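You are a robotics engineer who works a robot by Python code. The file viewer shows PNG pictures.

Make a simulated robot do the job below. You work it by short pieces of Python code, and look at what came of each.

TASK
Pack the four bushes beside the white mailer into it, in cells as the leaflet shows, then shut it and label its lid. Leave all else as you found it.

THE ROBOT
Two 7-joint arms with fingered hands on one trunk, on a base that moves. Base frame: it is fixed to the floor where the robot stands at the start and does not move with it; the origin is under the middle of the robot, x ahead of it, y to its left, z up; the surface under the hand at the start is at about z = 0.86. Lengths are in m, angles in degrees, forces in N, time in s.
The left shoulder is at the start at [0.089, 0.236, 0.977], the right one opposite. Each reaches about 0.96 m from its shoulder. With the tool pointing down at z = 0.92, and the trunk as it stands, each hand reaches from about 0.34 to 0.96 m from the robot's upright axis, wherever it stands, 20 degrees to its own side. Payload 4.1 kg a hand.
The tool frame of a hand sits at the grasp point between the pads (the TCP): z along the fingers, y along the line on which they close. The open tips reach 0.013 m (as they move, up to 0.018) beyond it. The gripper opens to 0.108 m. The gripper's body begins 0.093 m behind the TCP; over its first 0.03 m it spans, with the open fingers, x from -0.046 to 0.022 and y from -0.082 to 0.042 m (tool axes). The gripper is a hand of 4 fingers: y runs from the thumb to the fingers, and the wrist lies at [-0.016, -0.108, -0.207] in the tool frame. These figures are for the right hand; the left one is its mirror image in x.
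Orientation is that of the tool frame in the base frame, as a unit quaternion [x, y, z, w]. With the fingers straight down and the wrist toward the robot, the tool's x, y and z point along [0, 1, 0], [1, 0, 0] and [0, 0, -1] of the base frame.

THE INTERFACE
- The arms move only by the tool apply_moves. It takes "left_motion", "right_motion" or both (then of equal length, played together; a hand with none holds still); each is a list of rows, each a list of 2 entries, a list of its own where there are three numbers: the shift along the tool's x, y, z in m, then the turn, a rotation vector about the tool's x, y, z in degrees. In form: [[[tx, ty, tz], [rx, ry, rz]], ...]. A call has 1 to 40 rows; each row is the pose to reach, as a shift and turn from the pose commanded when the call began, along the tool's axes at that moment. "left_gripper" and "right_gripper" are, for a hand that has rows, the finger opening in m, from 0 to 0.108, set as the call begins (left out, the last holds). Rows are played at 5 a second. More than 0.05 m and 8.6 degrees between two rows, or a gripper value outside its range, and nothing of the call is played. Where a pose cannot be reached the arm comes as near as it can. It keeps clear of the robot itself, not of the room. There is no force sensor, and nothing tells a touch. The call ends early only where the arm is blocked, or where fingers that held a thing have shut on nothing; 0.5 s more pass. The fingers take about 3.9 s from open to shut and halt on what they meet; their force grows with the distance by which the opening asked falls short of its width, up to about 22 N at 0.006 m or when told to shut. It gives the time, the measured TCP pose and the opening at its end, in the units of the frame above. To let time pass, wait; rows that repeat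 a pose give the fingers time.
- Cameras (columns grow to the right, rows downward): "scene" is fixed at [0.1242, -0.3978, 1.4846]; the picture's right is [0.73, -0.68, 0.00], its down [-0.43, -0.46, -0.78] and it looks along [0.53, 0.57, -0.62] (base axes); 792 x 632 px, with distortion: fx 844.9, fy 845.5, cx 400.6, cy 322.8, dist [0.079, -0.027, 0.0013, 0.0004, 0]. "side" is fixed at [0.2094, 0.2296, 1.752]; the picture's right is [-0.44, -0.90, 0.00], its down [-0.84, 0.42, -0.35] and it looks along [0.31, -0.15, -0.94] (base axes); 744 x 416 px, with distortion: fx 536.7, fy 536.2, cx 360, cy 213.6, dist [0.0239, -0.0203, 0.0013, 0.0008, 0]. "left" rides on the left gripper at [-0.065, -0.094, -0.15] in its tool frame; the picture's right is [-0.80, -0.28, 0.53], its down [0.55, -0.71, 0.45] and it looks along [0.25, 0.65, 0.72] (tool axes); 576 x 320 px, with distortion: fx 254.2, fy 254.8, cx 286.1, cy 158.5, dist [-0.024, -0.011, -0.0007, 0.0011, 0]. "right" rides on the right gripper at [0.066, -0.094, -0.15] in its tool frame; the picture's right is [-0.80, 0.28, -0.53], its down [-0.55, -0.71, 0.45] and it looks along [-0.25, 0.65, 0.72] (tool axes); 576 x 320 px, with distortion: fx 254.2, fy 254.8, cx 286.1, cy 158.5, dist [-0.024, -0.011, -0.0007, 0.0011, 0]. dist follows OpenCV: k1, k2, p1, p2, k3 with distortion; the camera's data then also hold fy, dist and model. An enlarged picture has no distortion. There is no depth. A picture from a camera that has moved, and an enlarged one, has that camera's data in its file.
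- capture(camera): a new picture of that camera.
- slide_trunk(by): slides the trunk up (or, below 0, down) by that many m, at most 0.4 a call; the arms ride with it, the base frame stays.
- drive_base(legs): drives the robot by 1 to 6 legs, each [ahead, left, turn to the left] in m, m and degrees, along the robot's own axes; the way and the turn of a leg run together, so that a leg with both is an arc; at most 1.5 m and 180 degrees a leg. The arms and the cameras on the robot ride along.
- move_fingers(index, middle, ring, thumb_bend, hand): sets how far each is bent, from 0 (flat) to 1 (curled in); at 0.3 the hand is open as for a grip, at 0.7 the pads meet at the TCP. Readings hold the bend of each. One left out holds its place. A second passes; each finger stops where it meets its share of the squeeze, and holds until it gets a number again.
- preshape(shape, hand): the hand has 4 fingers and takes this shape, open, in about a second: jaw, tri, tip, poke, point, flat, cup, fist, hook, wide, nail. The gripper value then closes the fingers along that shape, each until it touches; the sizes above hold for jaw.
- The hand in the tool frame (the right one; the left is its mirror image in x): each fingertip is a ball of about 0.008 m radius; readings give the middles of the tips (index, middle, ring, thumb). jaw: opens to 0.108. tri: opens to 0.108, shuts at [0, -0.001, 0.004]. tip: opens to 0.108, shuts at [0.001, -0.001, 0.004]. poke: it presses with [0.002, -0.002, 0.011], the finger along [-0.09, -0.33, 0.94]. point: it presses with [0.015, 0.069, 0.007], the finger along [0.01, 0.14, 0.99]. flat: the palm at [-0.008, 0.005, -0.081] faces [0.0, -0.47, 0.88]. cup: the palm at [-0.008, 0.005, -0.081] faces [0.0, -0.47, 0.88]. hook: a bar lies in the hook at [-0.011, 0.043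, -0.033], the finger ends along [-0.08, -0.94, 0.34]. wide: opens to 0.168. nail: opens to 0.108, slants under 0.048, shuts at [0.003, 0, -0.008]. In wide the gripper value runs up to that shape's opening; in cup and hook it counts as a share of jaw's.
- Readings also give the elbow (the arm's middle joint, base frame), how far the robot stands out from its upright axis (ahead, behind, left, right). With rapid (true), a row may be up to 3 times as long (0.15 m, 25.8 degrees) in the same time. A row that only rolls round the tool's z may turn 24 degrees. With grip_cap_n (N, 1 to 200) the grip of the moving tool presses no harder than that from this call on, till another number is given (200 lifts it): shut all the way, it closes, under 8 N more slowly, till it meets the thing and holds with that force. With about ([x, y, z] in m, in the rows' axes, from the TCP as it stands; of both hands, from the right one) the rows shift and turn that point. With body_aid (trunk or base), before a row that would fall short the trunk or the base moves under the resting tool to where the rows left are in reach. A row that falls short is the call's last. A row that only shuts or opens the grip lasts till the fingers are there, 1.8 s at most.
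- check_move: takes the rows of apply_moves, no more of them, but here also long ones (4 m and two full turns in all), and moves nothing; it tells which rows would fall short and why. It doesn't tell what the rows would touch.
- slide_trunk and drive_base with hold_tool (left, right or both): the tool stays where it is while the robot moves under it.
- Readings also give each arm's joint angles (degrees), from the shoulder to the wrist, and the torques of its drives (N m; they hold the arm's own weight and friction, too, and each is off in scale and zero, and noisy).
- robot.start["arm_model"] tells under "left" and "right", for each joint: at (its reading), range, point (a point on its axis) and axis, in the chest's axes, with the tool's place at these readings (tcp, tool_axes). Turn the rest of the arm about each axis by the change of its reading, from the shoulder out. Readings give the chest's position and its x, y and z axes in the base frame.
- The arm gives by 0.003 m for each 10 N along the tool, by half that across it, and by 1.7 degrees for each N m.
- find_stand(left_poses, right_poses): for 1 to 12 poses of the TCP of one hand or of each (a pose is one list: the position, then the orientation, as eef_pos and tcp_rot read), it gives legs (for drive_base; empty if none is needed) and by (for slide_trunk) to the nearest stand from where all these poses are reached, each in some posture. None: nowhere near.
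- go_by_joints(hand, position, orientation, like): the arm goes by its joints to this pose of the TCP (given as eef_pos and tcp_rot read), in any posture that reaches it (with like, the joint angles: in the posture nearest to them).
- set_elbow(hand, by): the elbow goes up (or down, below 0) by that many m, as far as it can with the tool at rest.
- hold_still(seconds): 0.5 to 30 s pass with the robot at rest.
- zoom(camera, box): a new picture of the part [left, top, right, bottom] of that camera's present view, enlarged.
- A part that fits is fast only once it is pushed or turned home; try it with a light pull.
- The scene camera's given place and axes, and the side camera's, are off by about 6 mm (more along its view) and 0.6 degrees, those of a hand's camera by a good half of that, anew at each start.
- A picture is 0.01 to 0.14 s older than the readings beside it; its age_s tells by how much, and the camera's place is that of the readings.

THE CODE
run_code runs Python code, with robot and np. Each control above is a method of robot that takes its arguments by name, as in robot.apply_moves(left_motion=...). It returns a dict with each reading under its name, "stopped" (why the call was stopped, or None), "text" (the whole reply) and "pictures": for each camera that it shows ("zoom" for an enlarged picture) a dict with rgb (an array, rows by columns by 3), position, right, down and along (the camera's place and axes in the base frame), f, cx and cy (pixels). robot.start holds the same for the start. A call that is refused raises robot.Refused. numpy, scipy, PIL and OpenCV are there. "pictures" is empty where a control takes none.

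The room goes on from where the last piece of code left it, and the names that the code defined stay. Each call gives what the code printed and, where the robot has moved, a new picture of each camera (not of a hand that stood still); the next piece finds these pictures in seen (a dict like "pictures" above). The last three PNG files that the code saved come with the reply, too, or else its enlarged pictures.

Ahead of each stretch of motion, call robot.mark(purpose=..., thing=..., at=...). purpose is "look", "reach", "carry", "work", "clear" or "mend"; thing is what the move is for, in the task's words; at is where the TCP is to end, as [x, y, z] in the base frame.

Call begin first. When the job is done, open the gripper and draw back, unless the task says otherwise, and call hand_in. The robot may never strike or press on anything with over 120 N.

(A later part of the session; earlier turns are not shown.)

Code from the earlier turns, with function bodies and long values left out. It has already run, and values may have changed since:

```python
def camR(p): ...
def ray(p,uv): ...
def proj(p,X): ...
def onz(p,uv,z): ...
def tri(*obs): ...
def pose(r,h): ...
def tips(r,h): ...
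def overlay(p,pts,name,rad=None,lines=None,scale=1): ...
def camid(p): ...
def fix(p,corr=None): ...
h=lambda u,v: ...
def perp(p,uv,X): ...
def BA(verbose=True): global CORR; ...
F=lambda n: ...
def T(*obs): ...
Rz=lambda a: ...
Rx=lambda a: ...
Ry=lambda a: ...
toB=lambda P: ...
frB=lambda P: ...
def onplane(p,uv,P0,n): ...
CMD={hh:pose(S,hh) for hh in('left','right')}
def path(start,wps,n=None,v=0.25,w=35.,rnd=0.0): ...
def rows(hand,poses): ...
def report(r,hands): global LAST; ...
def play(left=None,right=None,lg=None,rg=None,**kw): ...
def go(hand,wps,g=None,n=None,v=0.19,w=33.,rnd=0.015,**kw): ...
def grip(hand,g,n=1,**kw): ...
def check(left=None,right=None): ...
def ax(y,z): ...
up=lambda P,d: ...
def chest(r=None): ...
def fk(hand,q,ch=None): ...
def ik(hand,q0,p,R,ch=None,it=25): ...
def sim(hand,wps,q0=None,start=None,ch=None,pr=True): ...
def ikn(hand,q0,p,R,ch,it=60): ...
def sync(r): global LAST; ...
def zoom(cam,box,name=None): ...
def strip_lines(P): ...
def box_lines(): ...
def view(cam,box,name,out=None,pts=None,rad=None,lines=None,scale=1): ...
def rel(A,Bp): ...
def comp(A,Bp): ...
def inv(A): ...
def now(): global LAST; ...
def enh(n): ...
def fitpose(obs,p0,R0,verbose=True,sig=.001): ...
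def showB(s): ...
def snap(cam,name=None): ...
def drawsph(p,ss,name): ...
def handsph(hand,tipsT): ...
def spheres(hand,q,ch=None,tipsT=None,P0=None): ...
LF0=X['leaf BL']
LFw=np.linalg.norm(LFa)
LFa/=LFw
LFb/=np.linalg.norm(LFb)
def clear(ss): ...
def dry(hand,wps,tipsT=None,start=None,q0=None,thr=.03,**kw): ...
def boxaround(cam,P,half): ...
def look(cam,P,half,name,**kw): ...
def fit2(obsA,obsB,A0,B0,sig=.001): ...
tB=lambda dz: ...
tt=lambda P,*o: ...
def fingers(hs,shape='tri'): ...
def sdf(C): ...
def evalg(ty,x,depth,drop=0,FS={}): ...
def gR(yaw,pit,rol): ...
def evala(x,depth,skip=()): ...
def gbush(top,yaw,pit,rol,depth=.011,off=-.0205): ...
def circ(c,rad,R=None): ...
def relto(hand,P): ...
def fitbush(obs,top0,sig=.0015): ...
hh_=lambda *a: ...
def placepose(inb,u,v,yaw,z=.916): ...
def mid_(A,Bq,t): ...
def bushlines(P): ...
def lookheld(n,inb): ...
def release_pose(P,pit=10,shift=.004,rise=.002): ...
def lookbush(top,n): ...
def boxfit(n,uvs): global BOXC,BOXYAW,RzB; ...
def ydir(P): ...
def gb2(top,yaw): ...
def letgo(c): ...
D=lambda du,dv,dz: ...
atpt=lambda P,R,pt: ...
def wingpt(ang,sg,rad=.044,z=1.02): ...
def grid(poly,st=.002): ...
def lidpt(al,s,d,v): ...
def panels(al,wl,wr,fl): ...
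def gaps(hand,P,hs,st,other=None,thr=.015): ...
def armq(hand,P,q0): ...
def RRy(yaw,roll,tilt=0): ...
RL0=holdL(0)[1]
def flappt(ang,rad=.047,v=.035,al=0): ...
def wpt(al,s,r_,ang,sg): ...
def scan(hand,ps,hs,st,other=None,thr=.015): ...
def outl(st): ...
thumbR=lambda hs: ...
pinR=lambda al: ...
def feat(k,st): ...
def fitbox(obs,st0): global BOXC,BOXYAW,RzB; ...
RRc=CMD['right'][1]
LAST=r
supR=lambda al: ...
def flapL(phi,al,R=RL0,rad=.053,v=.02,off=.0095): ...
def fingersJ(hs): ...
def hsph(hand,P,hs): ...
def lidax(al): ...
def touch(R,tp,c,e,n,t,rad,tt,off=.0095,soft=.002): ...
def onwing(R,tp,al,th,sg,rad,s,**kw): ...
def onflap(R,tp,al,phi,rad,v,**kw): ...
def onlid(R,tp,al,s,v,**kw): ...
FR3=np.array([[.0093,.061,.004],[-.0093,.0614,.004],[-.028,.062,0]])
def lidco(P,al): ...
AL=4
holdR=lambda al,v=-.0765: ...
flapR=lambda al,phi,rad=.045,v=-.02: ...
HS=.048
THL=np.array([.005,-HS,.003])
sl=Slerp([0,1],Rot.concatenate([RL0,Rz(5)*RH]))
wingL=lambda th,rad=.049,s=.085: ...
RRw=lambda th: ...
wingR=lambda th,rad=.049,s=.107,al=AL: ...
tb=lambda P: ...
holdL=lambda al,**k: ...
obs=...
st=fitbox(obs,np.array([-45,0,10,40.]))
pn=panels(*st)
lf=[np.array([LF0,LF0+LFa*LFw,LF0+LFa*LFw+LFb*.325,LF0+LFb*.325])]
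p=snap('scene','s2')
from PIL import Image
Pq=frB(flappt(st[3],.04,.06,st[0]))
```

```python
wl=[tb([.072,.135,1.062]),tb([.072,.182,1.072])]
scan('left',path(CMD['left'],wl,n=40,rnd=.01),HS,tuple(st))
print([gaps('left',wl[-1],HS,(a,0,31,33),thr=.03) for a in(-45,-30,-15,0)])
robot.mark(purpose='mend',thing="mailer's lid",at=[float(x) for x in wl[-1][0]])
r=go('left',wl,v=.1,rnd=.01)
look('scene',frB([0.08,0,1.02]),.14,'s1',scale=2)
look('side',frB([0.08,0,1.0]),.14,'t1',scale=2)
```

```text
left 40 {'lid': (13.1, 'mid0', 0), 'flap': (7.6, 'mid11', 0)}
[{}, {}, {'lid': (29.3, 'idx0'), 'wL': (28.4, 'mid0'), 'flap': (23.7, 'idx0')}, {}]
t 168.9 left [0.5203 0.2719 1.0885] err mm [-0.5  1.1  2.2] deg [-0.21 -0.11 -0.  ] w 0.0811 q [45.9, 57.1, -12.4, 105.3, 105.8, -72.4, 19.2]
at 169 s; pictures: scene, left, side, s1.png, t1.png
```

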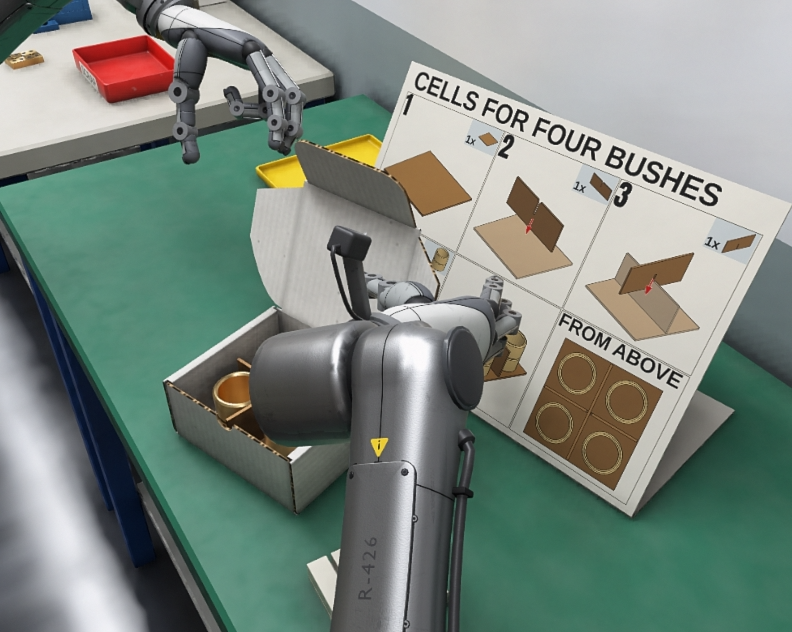

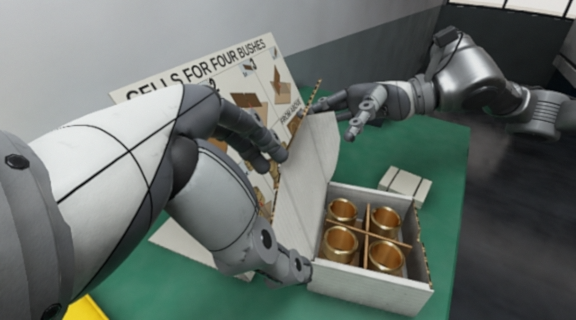

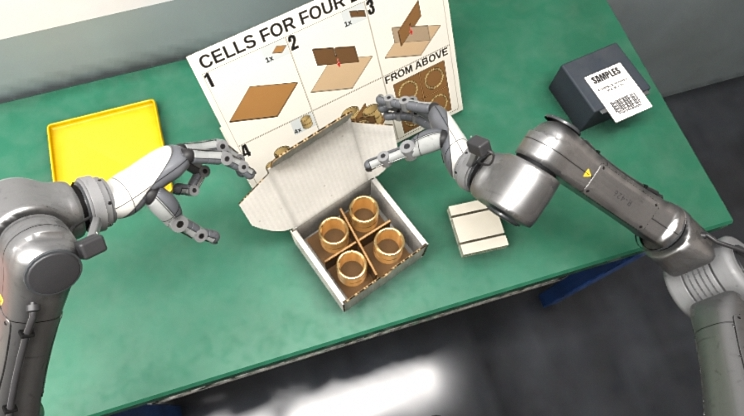

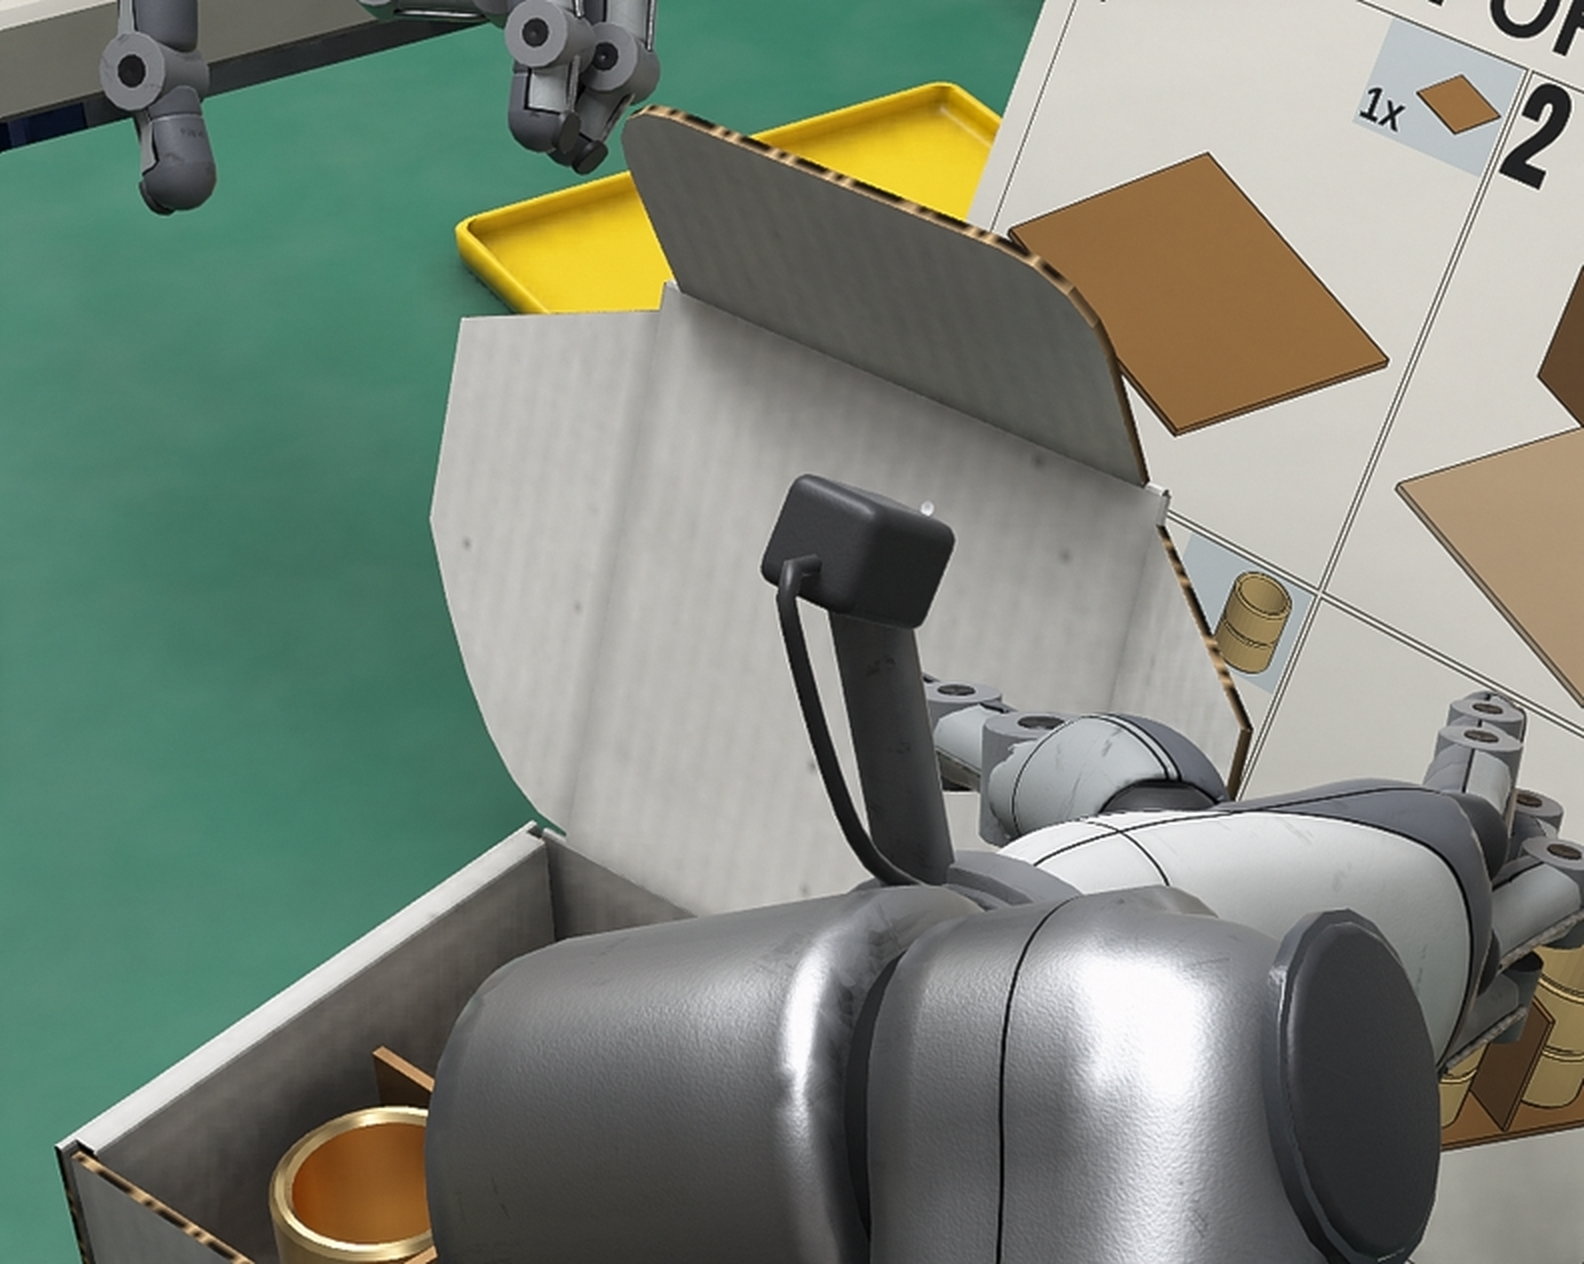

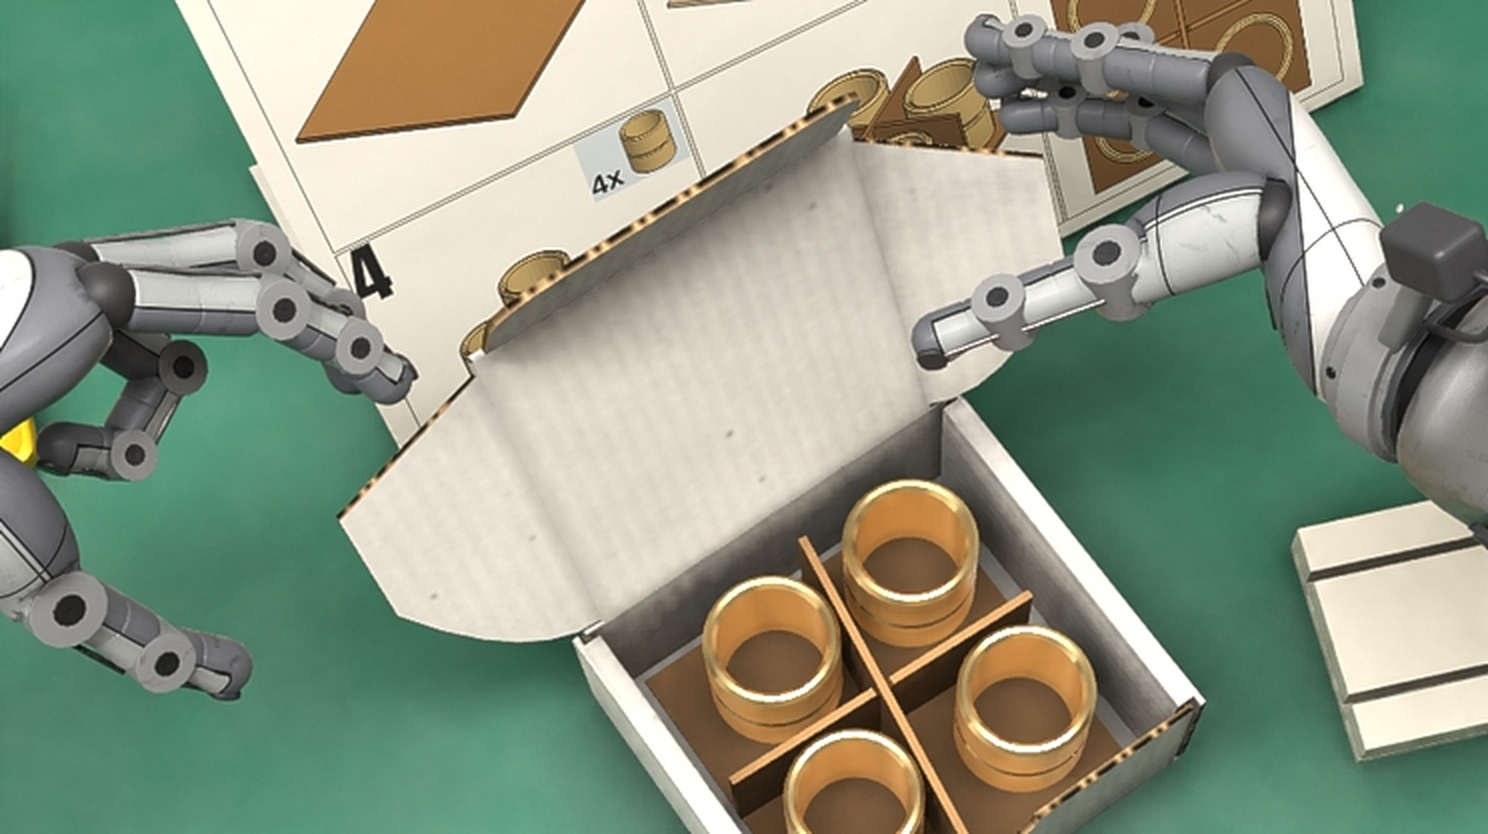

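```python
obs=[('t1',h(848,124),'TR'),('t1',h(468,358),'TL'),('t1',h(1042,155),'wRt'),('t1',h(339,516),'wLt'),('t1',h(398,615),'wLb'),('t1',h(572,638),'BL'),('t1',h(960,399),'BR'),('t1',h(1206,702),'FR'),('t1',h(822,106),'fR'),
     ('s1',h(1168,492),'TR'),('s1',h(665,284),'TL'),('s1',h(1248,727),'wRt'),('s1',h(461,319),'wLt'),('s1',h(431,518),'wLb'),('s1',h(1038,260),'fR'),('s1',h(533,823),'BL'),('s1',h(56,1146),'FL')]
st=fitbox(obs,np.array([-20,0,30,45.]))
a0=st[0]
w0=onwing(RL0,THL,a0-4,0,1,.05,.088)
wl=[tb([.122,.160,1.062]),tb([.128,.135,1.03]),w0,onwing(RL0,THL,a0/2,0,1,.05,.087),wingL(0)]
for d_ in(0,-6): scan('left',path(CMD['left'],wl[:3],n=40,rnd=.01),HS,(a0+d_,)+tuple(st[1:]),thr=.035)
print(toB(w0[0]+w0[1].apply(THL)))
print([gaps('left',onwing(RL0,THL,a,0,1,.05,.087),HS,(a,0,31,st[3]),thr=.03) for a in(a0,-10,4)])
print([gaps('right',pose(LAST,'right'),.061,(a,0,31,st[3]),thr=.03) for a in(-10,-5,0,4)])
dry('left',wl)
```

```text
box [0.4459 0.1152 0.    ] 8.81 lid,wL,wR,flap [-21.3   1.5  32.3  39.3] res [0.3 0.7 0.7 1.  0.6 2.1 2.7 0.7 0.5 0.2 2.  0.5 1.3 0.6 3.7 1.  1. ]
left 40 {'lid': (25.9, 'idx0', 10), 'wL': (1.7, 'thumb0', 27), 'flap': (19.1, 'idx0', 7)}
left 40 {'lid': (18.9, 'idx0', 30), 'wL': (-8.2, 'thumb0', 30), 'flap': (12.3, 'idx0', 11)}
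[0.1191 0.1222 1.008 ]
[{'lid': (27.6, 'idx0'), 'wL': (-4.6, 'thumb0'), 'flap': (29.0, 'idx4')}, {'wL': (-4.3, 'thumb0')}, {'wL': (-3.5, 'thumb0')}]
[{'lid': (26.5, 'thumb0'), 'wR': (18.1, 'thumb11')}, {'lid': (17.3, 'thumb0'), 'wR': (9.4, 'thumb11')}, {'lid': (7.9, 'thumb0'), 'wR': (2.3, 'thumb9'), 'flap': (26.8, 'thumb2')}, {'lid': (0.2, 'thumb0'), 'wR': (-4.0, 'thumb8'), 'flap': (20.8, 'thumb5')}]
left q [ 46.  50. -20. 105.  94. -66.  22.] ikerr 0.0001 elbow [0.3  0.61 1.02] {}
at 169 s; pictures: none, as the robot has not moved
```

```python
w0=onwing(RL0,THL,a0-6,0,1,.05,.085)
wingL=lambda th,rad=.050,s=.082:onwing(sl(np.clip((th+20)/90,0,1)),THL,AL,th,1,rad,s)
wl=[tb([.128,.162,1.062]),tb([.138,.135,1.026]),w0,onwing(RL0,THL,a0/2,0,1,.05,.083),wingL(0),wingL(15),wingL(32)]
scan('left',path(CMD['left'],wl[:3],n=40,rnd=.006),HS,tuple(st),thr=.035)
robot.mark(purpose='work',thing="mailer's left lid wing",at=[float(x) for x in wingL(75)[0]])
r=go('left',wl,v=.1,rnd=.006)
S=(AL,32,22,39)
look('scene',frB([0.0,0,1.0]),.16,'s0',lines=outl(S)+box_lines())
look('side',frB([0.02,0,.98]),.14,'t0',lines=outl(S)+box_lines())
print(toB(tips(LAST,'left')),LAST['left_fingertips'],LAST['right_fingertips'][3])
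```

```text
left 40 {'lid': (27.3, 'idx0', 8), 'wL': (5.4, 'thumb0', 39), 'flap': (20.2, 'idx0', 6)}
t 172.2 left [0.5083 0.2092 1.0292] err mm [0.1 1.  1.4] deg [ 0.19 -0.27 -0.28] w 0.078 q [41.7, 52.4, -19.7, 115.3, 87.1, -62.8, 31.0]
[[0.0968 0.0415 1.0418]
 [0.1109 0.049  1.0296]
 [0.1114 0.1296 1.0595]
 [0.051  0.1203 1.0157]] [[-0.0096, 0.0473, 0.0031], [0.0105, 0.0476, 0.0038], [0.026, -0.0082, -0.0597], [0.0051, -0.0464, 0.0017]] [-0.0074, -0.0619, 0.0027]
at 172 s; pictures: scene, left, side, s0.png, t0.png
```

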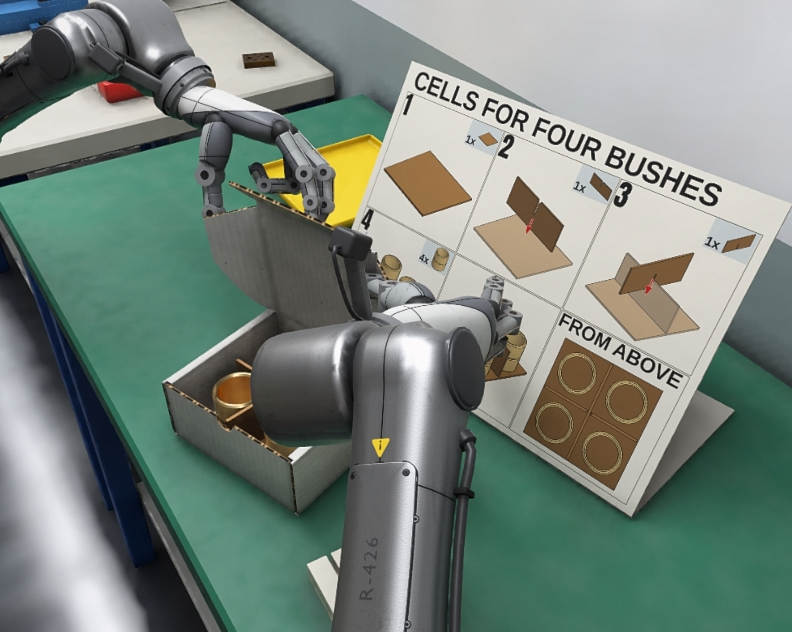

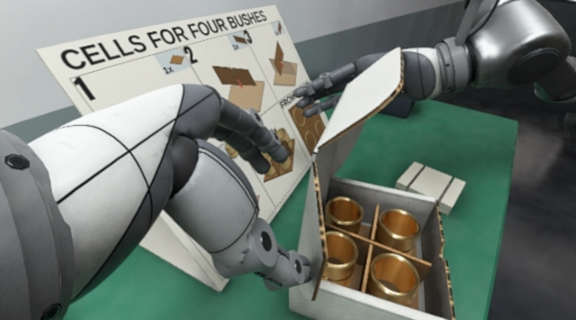

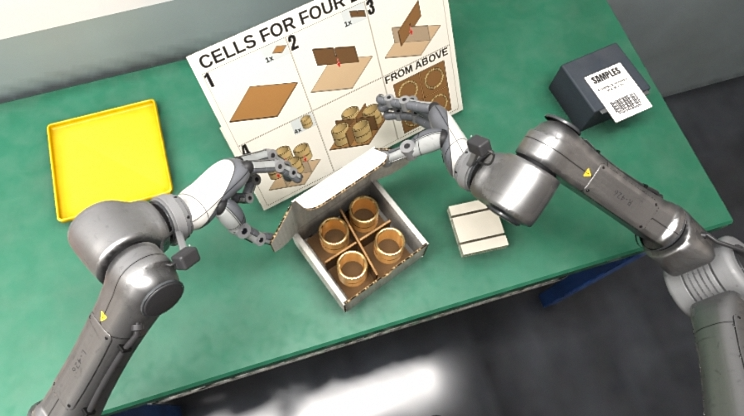

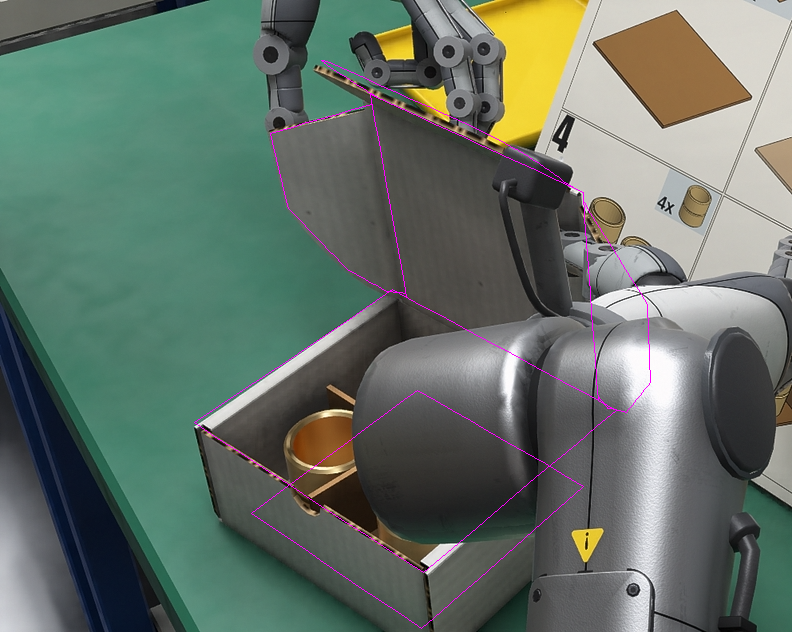

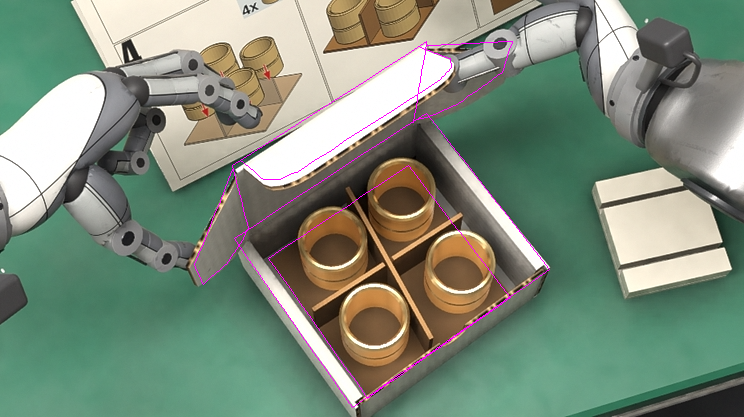

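```python
RRw=lambda th:Rz(15*(1-np.clip((th-35)/45,0,1)))*RRc
wingR=lambda th,rad=.049,s=.105,al=AL:onwing(RRw(th),FR3,al,th,-1,rad,s)
for th in(15,30,45,60,80): print(th,gaps('right',wingR(th),.061,(AL,78,max(th,30),39),other=hsph('left',wingL(78),HS),thr=.03))
scan('right',path(CMD['right'],[wingR(15)],n=40),.061,(AL,78,30,39),thr=.03)
wr=[wingR(15),wingR(30),wingR(45),wingR(62)]
pl=path(CMD['left'],[wingL(a) for a in(45,60,78)],n=7,rnd=.003)
pr=path(CMD['right'],wr,v=.09,rnd=.005)
pr=[CMD['right']]*5+pr;pl=pl+[pl[-1]]*(len(pr)-len(pl));print(len(pr))
robot.mark(purpose='work',thing="mailer's lid wings",at=[float(x) for x in wr[-1][0]])
r=play(left=pl,right=pr)
S=(AL,78,62,39)
look('scene',frB([0.0,0,1.0]),.16,'s0',lines=outl(S)+box_lines())
look('side',frB([0.02,0,.98]),.14,'t0',lines=outl(S)+box_lines())
print(toB(tips(LAST,'left')),LAST['left_fingertips'],LAST['right_fingertips'])
```

```text
15 {'wR': (7.1, 'ring6')}
30 {'lid': (29.9, 'idx0'), 'wR': (-3.7, 'ring3')}
45 {'lid': (28.3, 'idx0'), 'wR': (-1.7, 'ring2')}
60 {'lid': (29.3, 'idx0'), 'wR': (-1.7, 'ring0')}
80 {'wR': (-0.1, 'mid0')}
right 40 {'lid': (1.0, 'thumb0', 0), 'wR': (-3.0, 'thumb8', 0), 'flap': (21.3, 'thumb5', 0)}
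15
t 175.7 left [0.4862 0.1789 1.0276] err mm [-0.4 -0.1  1.3] deg [ 0.05 -0.19 -0.19] w 0.0785 q [40.8, 50.6, -23.1, 123.0, 73.5, -61.3, 44.0]
t 175.7 right [0.4436 0.0483 1.0436] err mm [-0.6 -0.1  0.3] deg [ 0.24 -0.33 -0.11] w 0.108 q [43.2, 48.6, -28.4, 123.9, -137.3, 59.0, -57.0]
[[0.0735 0.0168 1.0405]
 [0.0872 0.0256 1.0287]
 [0.0801 0.1057 1.0589]
 [0.0207 0.0927 1.0133]] [[-0.0096, 0.0473, 0.0031], [0.0105, 0.0476, 0.0038], [0.026, -0.0082, -0.0597], [0.0051, -0.048, 0.0016]] [[0.0093, 0.0608, 0.0038], [-0.0082, 0.0617, 0.0037], [-0.0271, 0.0628, 0.0001], [-0.0071, -0.0617, 0.002]]
at 176 s; pictures: scene, right, left, side, s0.png, t0.png
```

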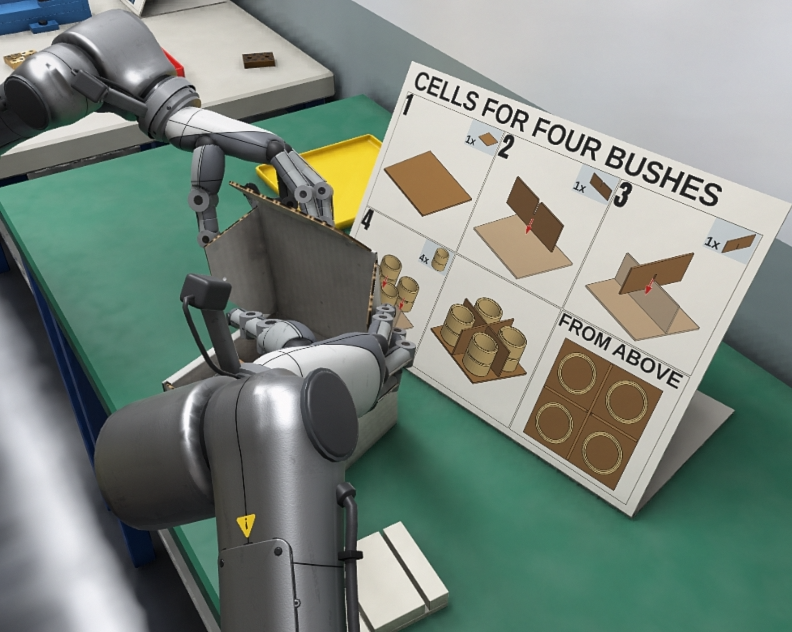

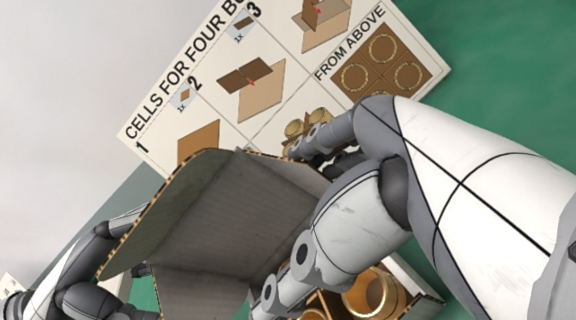

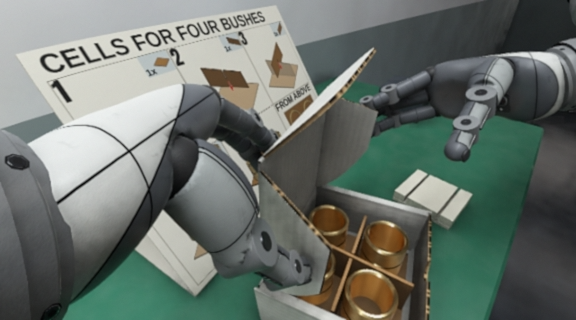

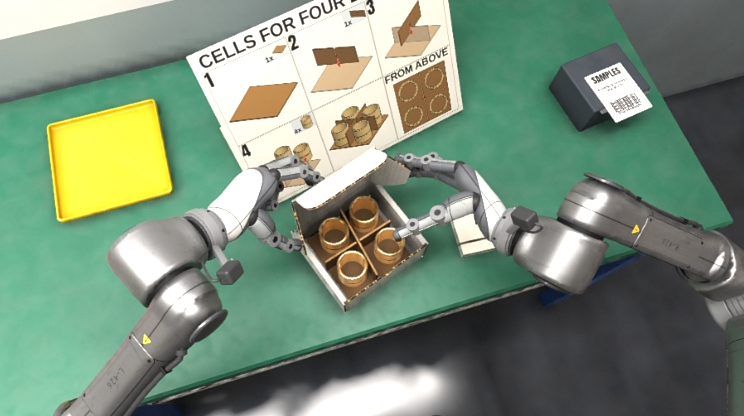

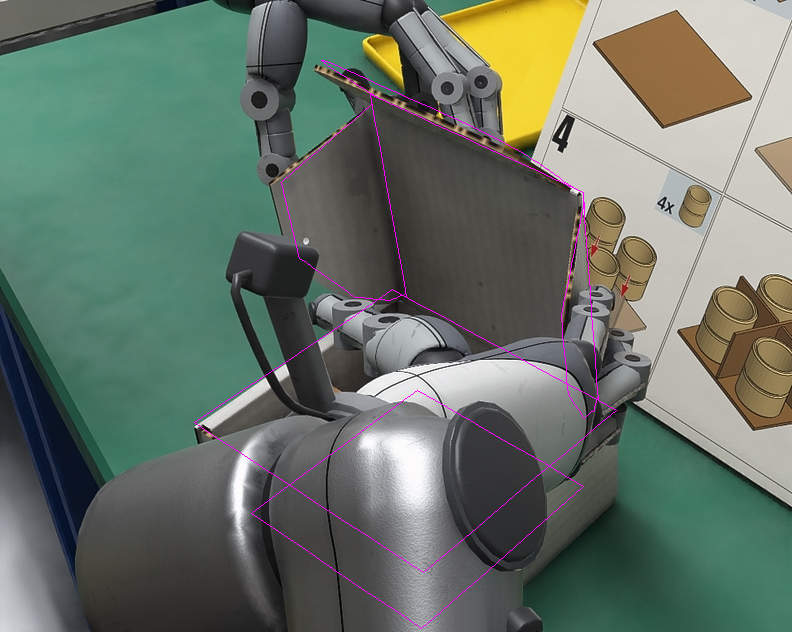

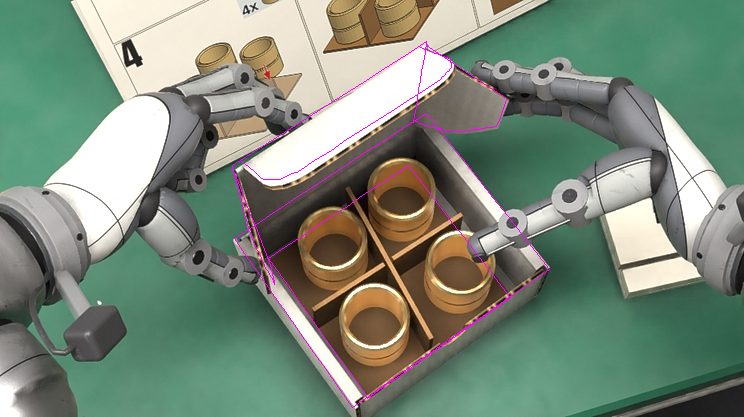

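```python
pl=path(CMD['left'],[holdL(5,vt=.075)],n=7)
pr=path(CMD['right'],[wingR(80),holdR(5,v=-.077)],n=7,rnd=.003)
r=play(left=pl,right=pr)
S=(5,95,95,39)
look('scene',frB([0.03,0,1.0]),.12,'s1',scale=2)
look('side',frB([0.02,0,.98]),.11,'t1',scale=2)
print(toB(tips(LAST,'left')),toB(tips(LAST,'right')))
```

```text
t 177.6 left [0.4906 0.1635 1.0373] err mm [1.3 1.4 0.9] deg [-0.02 -0.09  0.3 ] w 0.0726 q [42.7, 48.8, -23.8, 121.8, 73.5, -61.1, 44.3]
t 177.6 right [0.4302 0.074  1.042 ] err mm [ 1.2 -0.8 -1.7] deg [ 0.06 -0.17  0.15] w 0.105 q [44.3, 42.4, -29.3, 130.9, -148.2, 72.5, -48.1]
[[0.0718 0.0034 1.048 ]
 [0.0845 0.0128 1.0381]
 [0.0848 0.0931 1.0713]
 [0.0248 0.0742 1.0218]] [[ 0.0256 -0.0787  1.0339]
 [ 0.0182 -0.0788  1.0159]
 [ 0.0089 -0.0825  1.0007]
 [-0.0646  0.006   1.0503]]
at 178 s; pictures: scene, right, left, side, s1.png, t1.png
```

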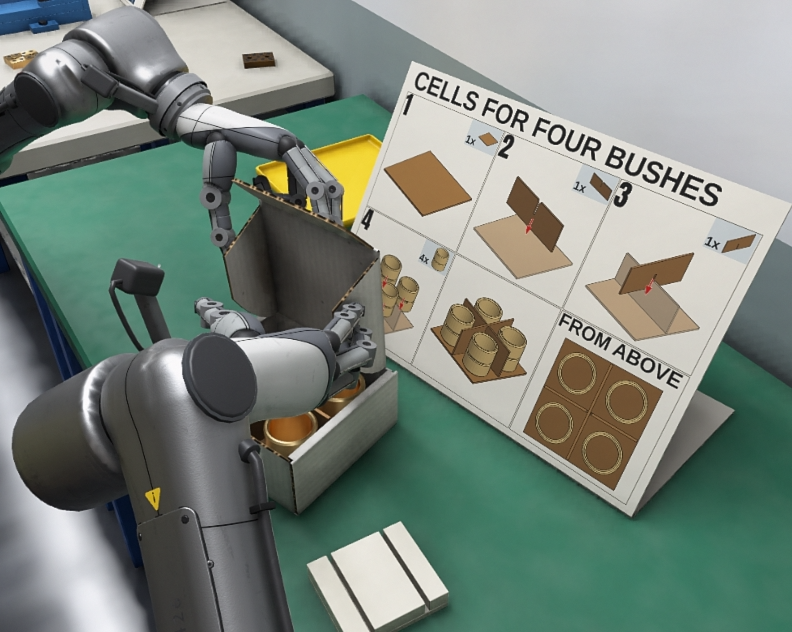

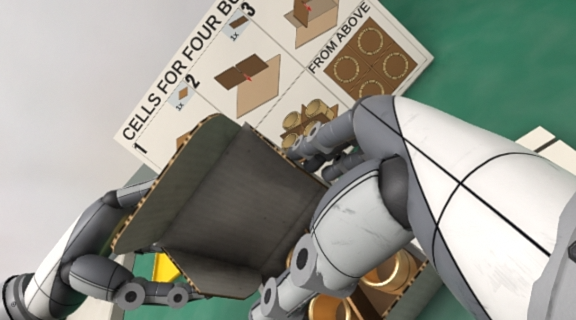

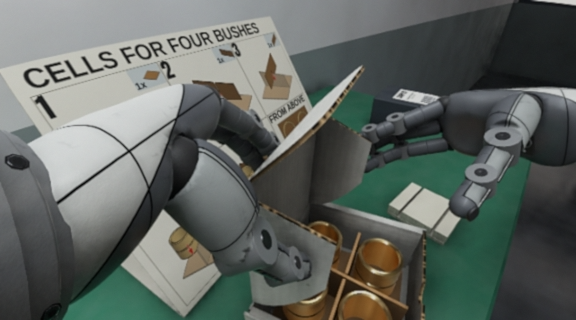

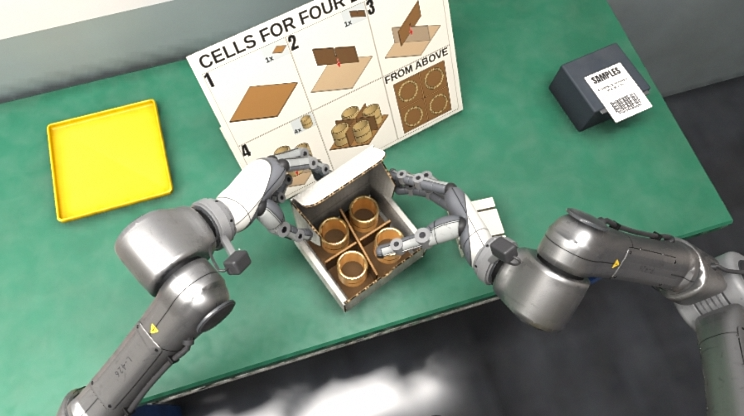

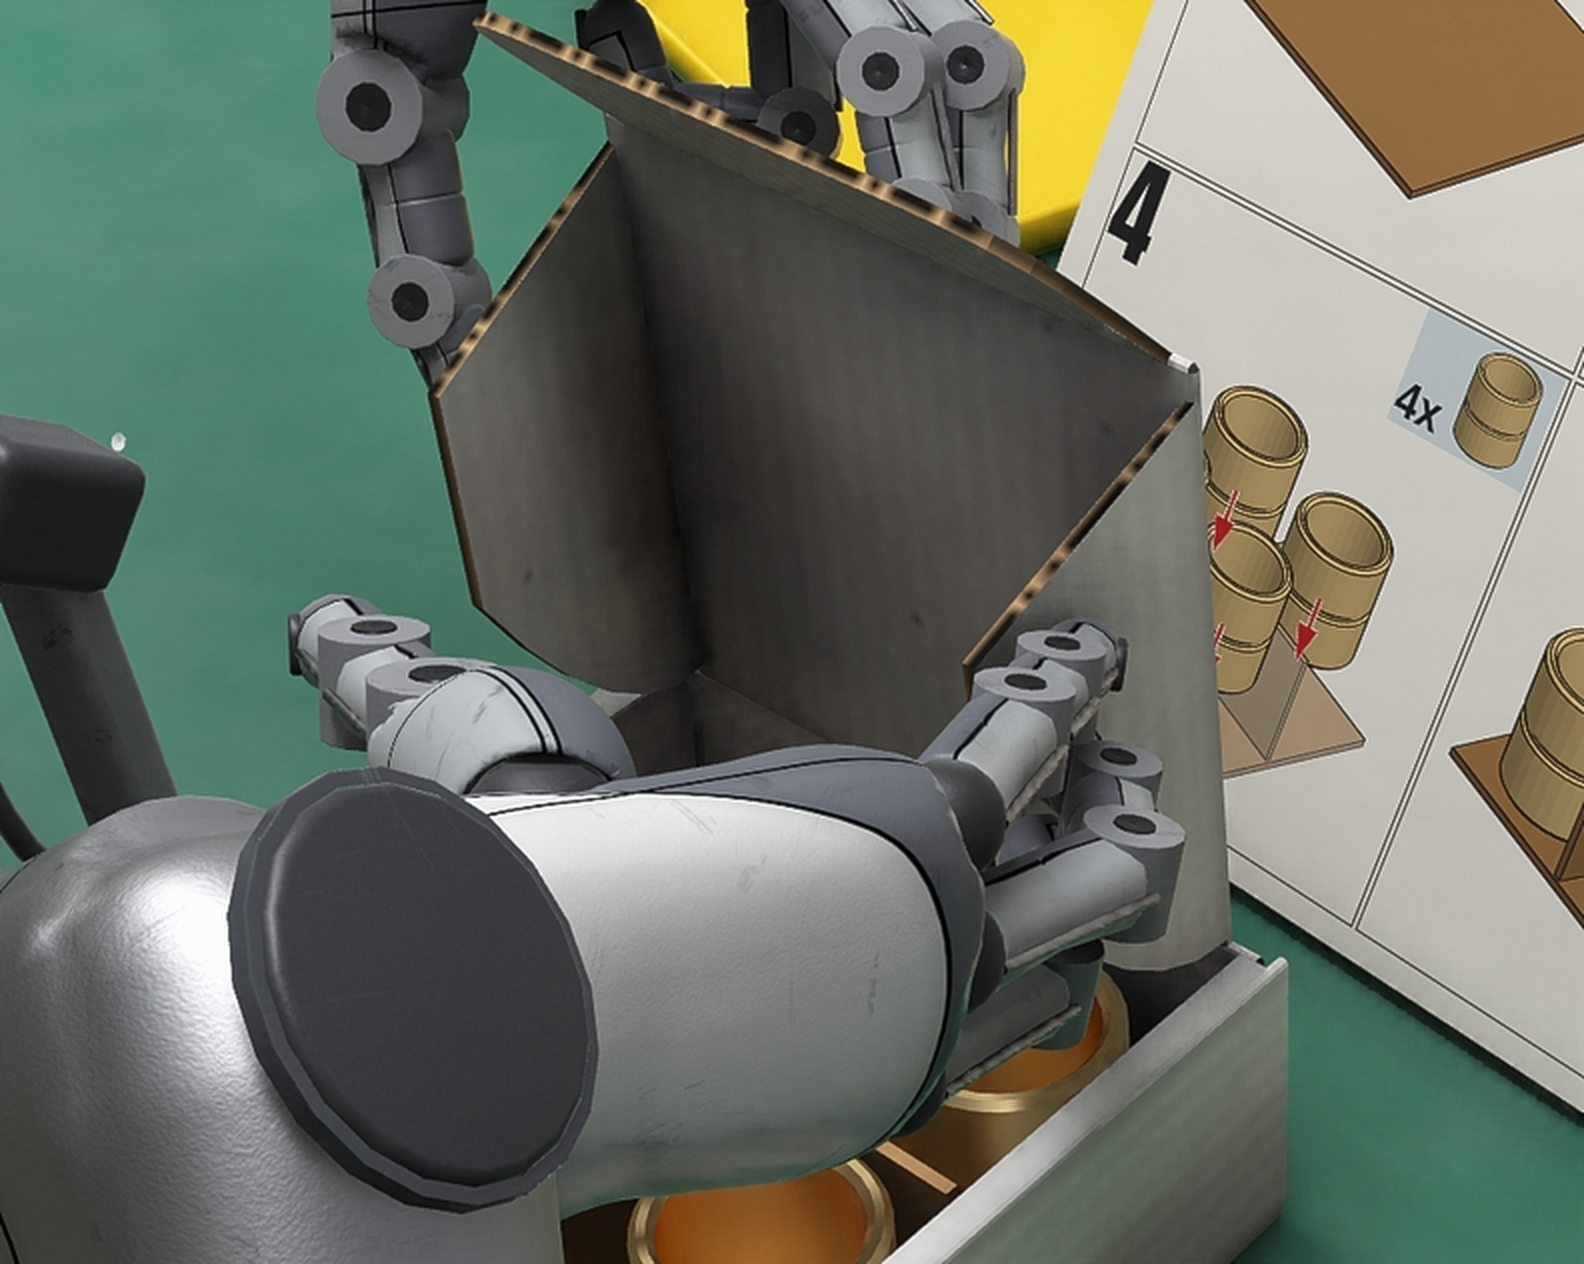

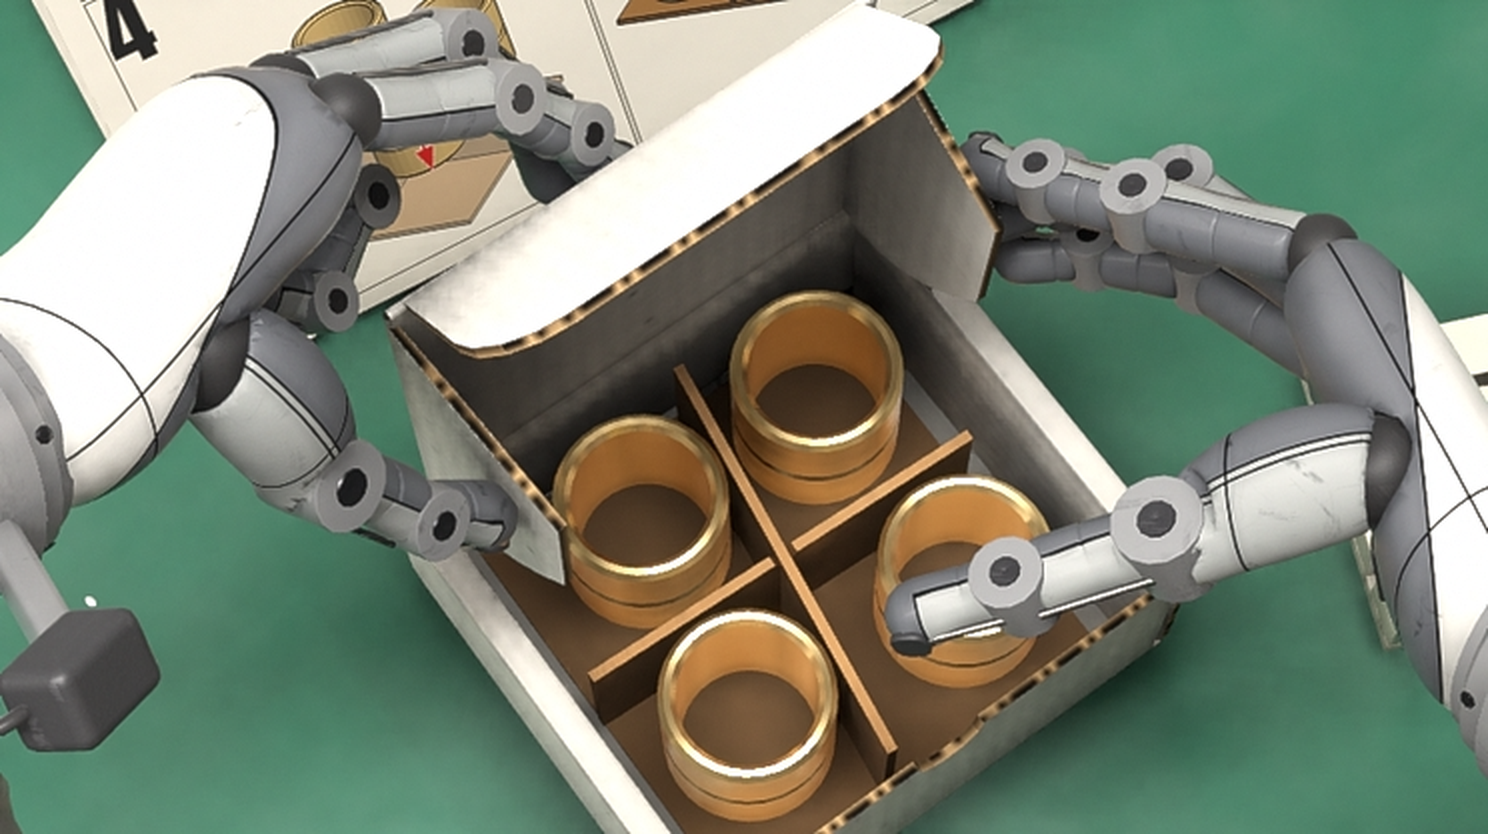

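```python
def ease(n,a=.2):
    s=np.arange(1,n+1)/n;return np.where(s<a,s*s/(2*a),np.where(s>1-a,1-a-(1-s)**2/(2*a),s-a/2))/(1-a)
als=5+ease(11)*(46-5)
pl=[holdL(a,vt=.0758) for a in als];pr=[holdR(a,v=-.077) for a in als]
scan('left',pl,HS,lambda i:(als[i],92,92,41));scan('right',pr,.061,lambda i:(als[i],92,92,41),other=lambda i:hsph('left',pl[i],HS))
robot.mark(purpose='work',thing="mailer's lid",at=[float(x) for x in pl[-1][0]])
r=play(left=pl,right=pr)
S=(46,95,95,41)
look('scene',frB([0.0,0,.97]),.15,'s0',lines=outl(S)+box_lines())
look('side',frB([-0.02,0,.97]),.13,'t0',lines=outl(S)+box_lines())
print(lidco(tips(LAST,'left'),46),lidco(tips(LAST,'right'),46))
```

```text
left 11 {'lid': (0.7, 'idx0', 5), 'wL': (-6.5, 'thumb0', 0), 'flap': (9.9, 'idx6', 0)}
right 11 {'wR': (-3.4, 'idx0', 9), 'wallR': (12.4, 'ring0', 10)}
t 180.3 left [0.4269 0.1524 1.0006] err mm [-0.1  1.3  1. ] deg [-0.3  -0.26  0.39] w 0.0738 q [32.4, 47.8, -22.4, 127.5, 82.3, -48.9, 14.6]
t 180.3 right [0.376  0.0669 0.9936] err mm [-0.5  0.3 -0.5] deg [ 0.12  0.1  -0.25] w 0.1045 q [34.7, 45.0, -30.7, 139.2, -154.4, 71.2, -45.8]
[[ 0.1218 -0.0091 -0.0002]
 [ 0.103  -0.0147  0.0043]
 [ 0.1029 -0.0389  0.0848]
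 [ 0.0985  0.0388  0.0775]] [[ 0.1103  0.0332 -0.0777]
 [ 0.1026  0.0503 -0.0772]
 [ 0.0993  0.0687 -0.0814]
 [ 0.1864  0.0832  0.0075]]
at 180 s; pictures: scene, right, left, side, s0.png, t0.png
```

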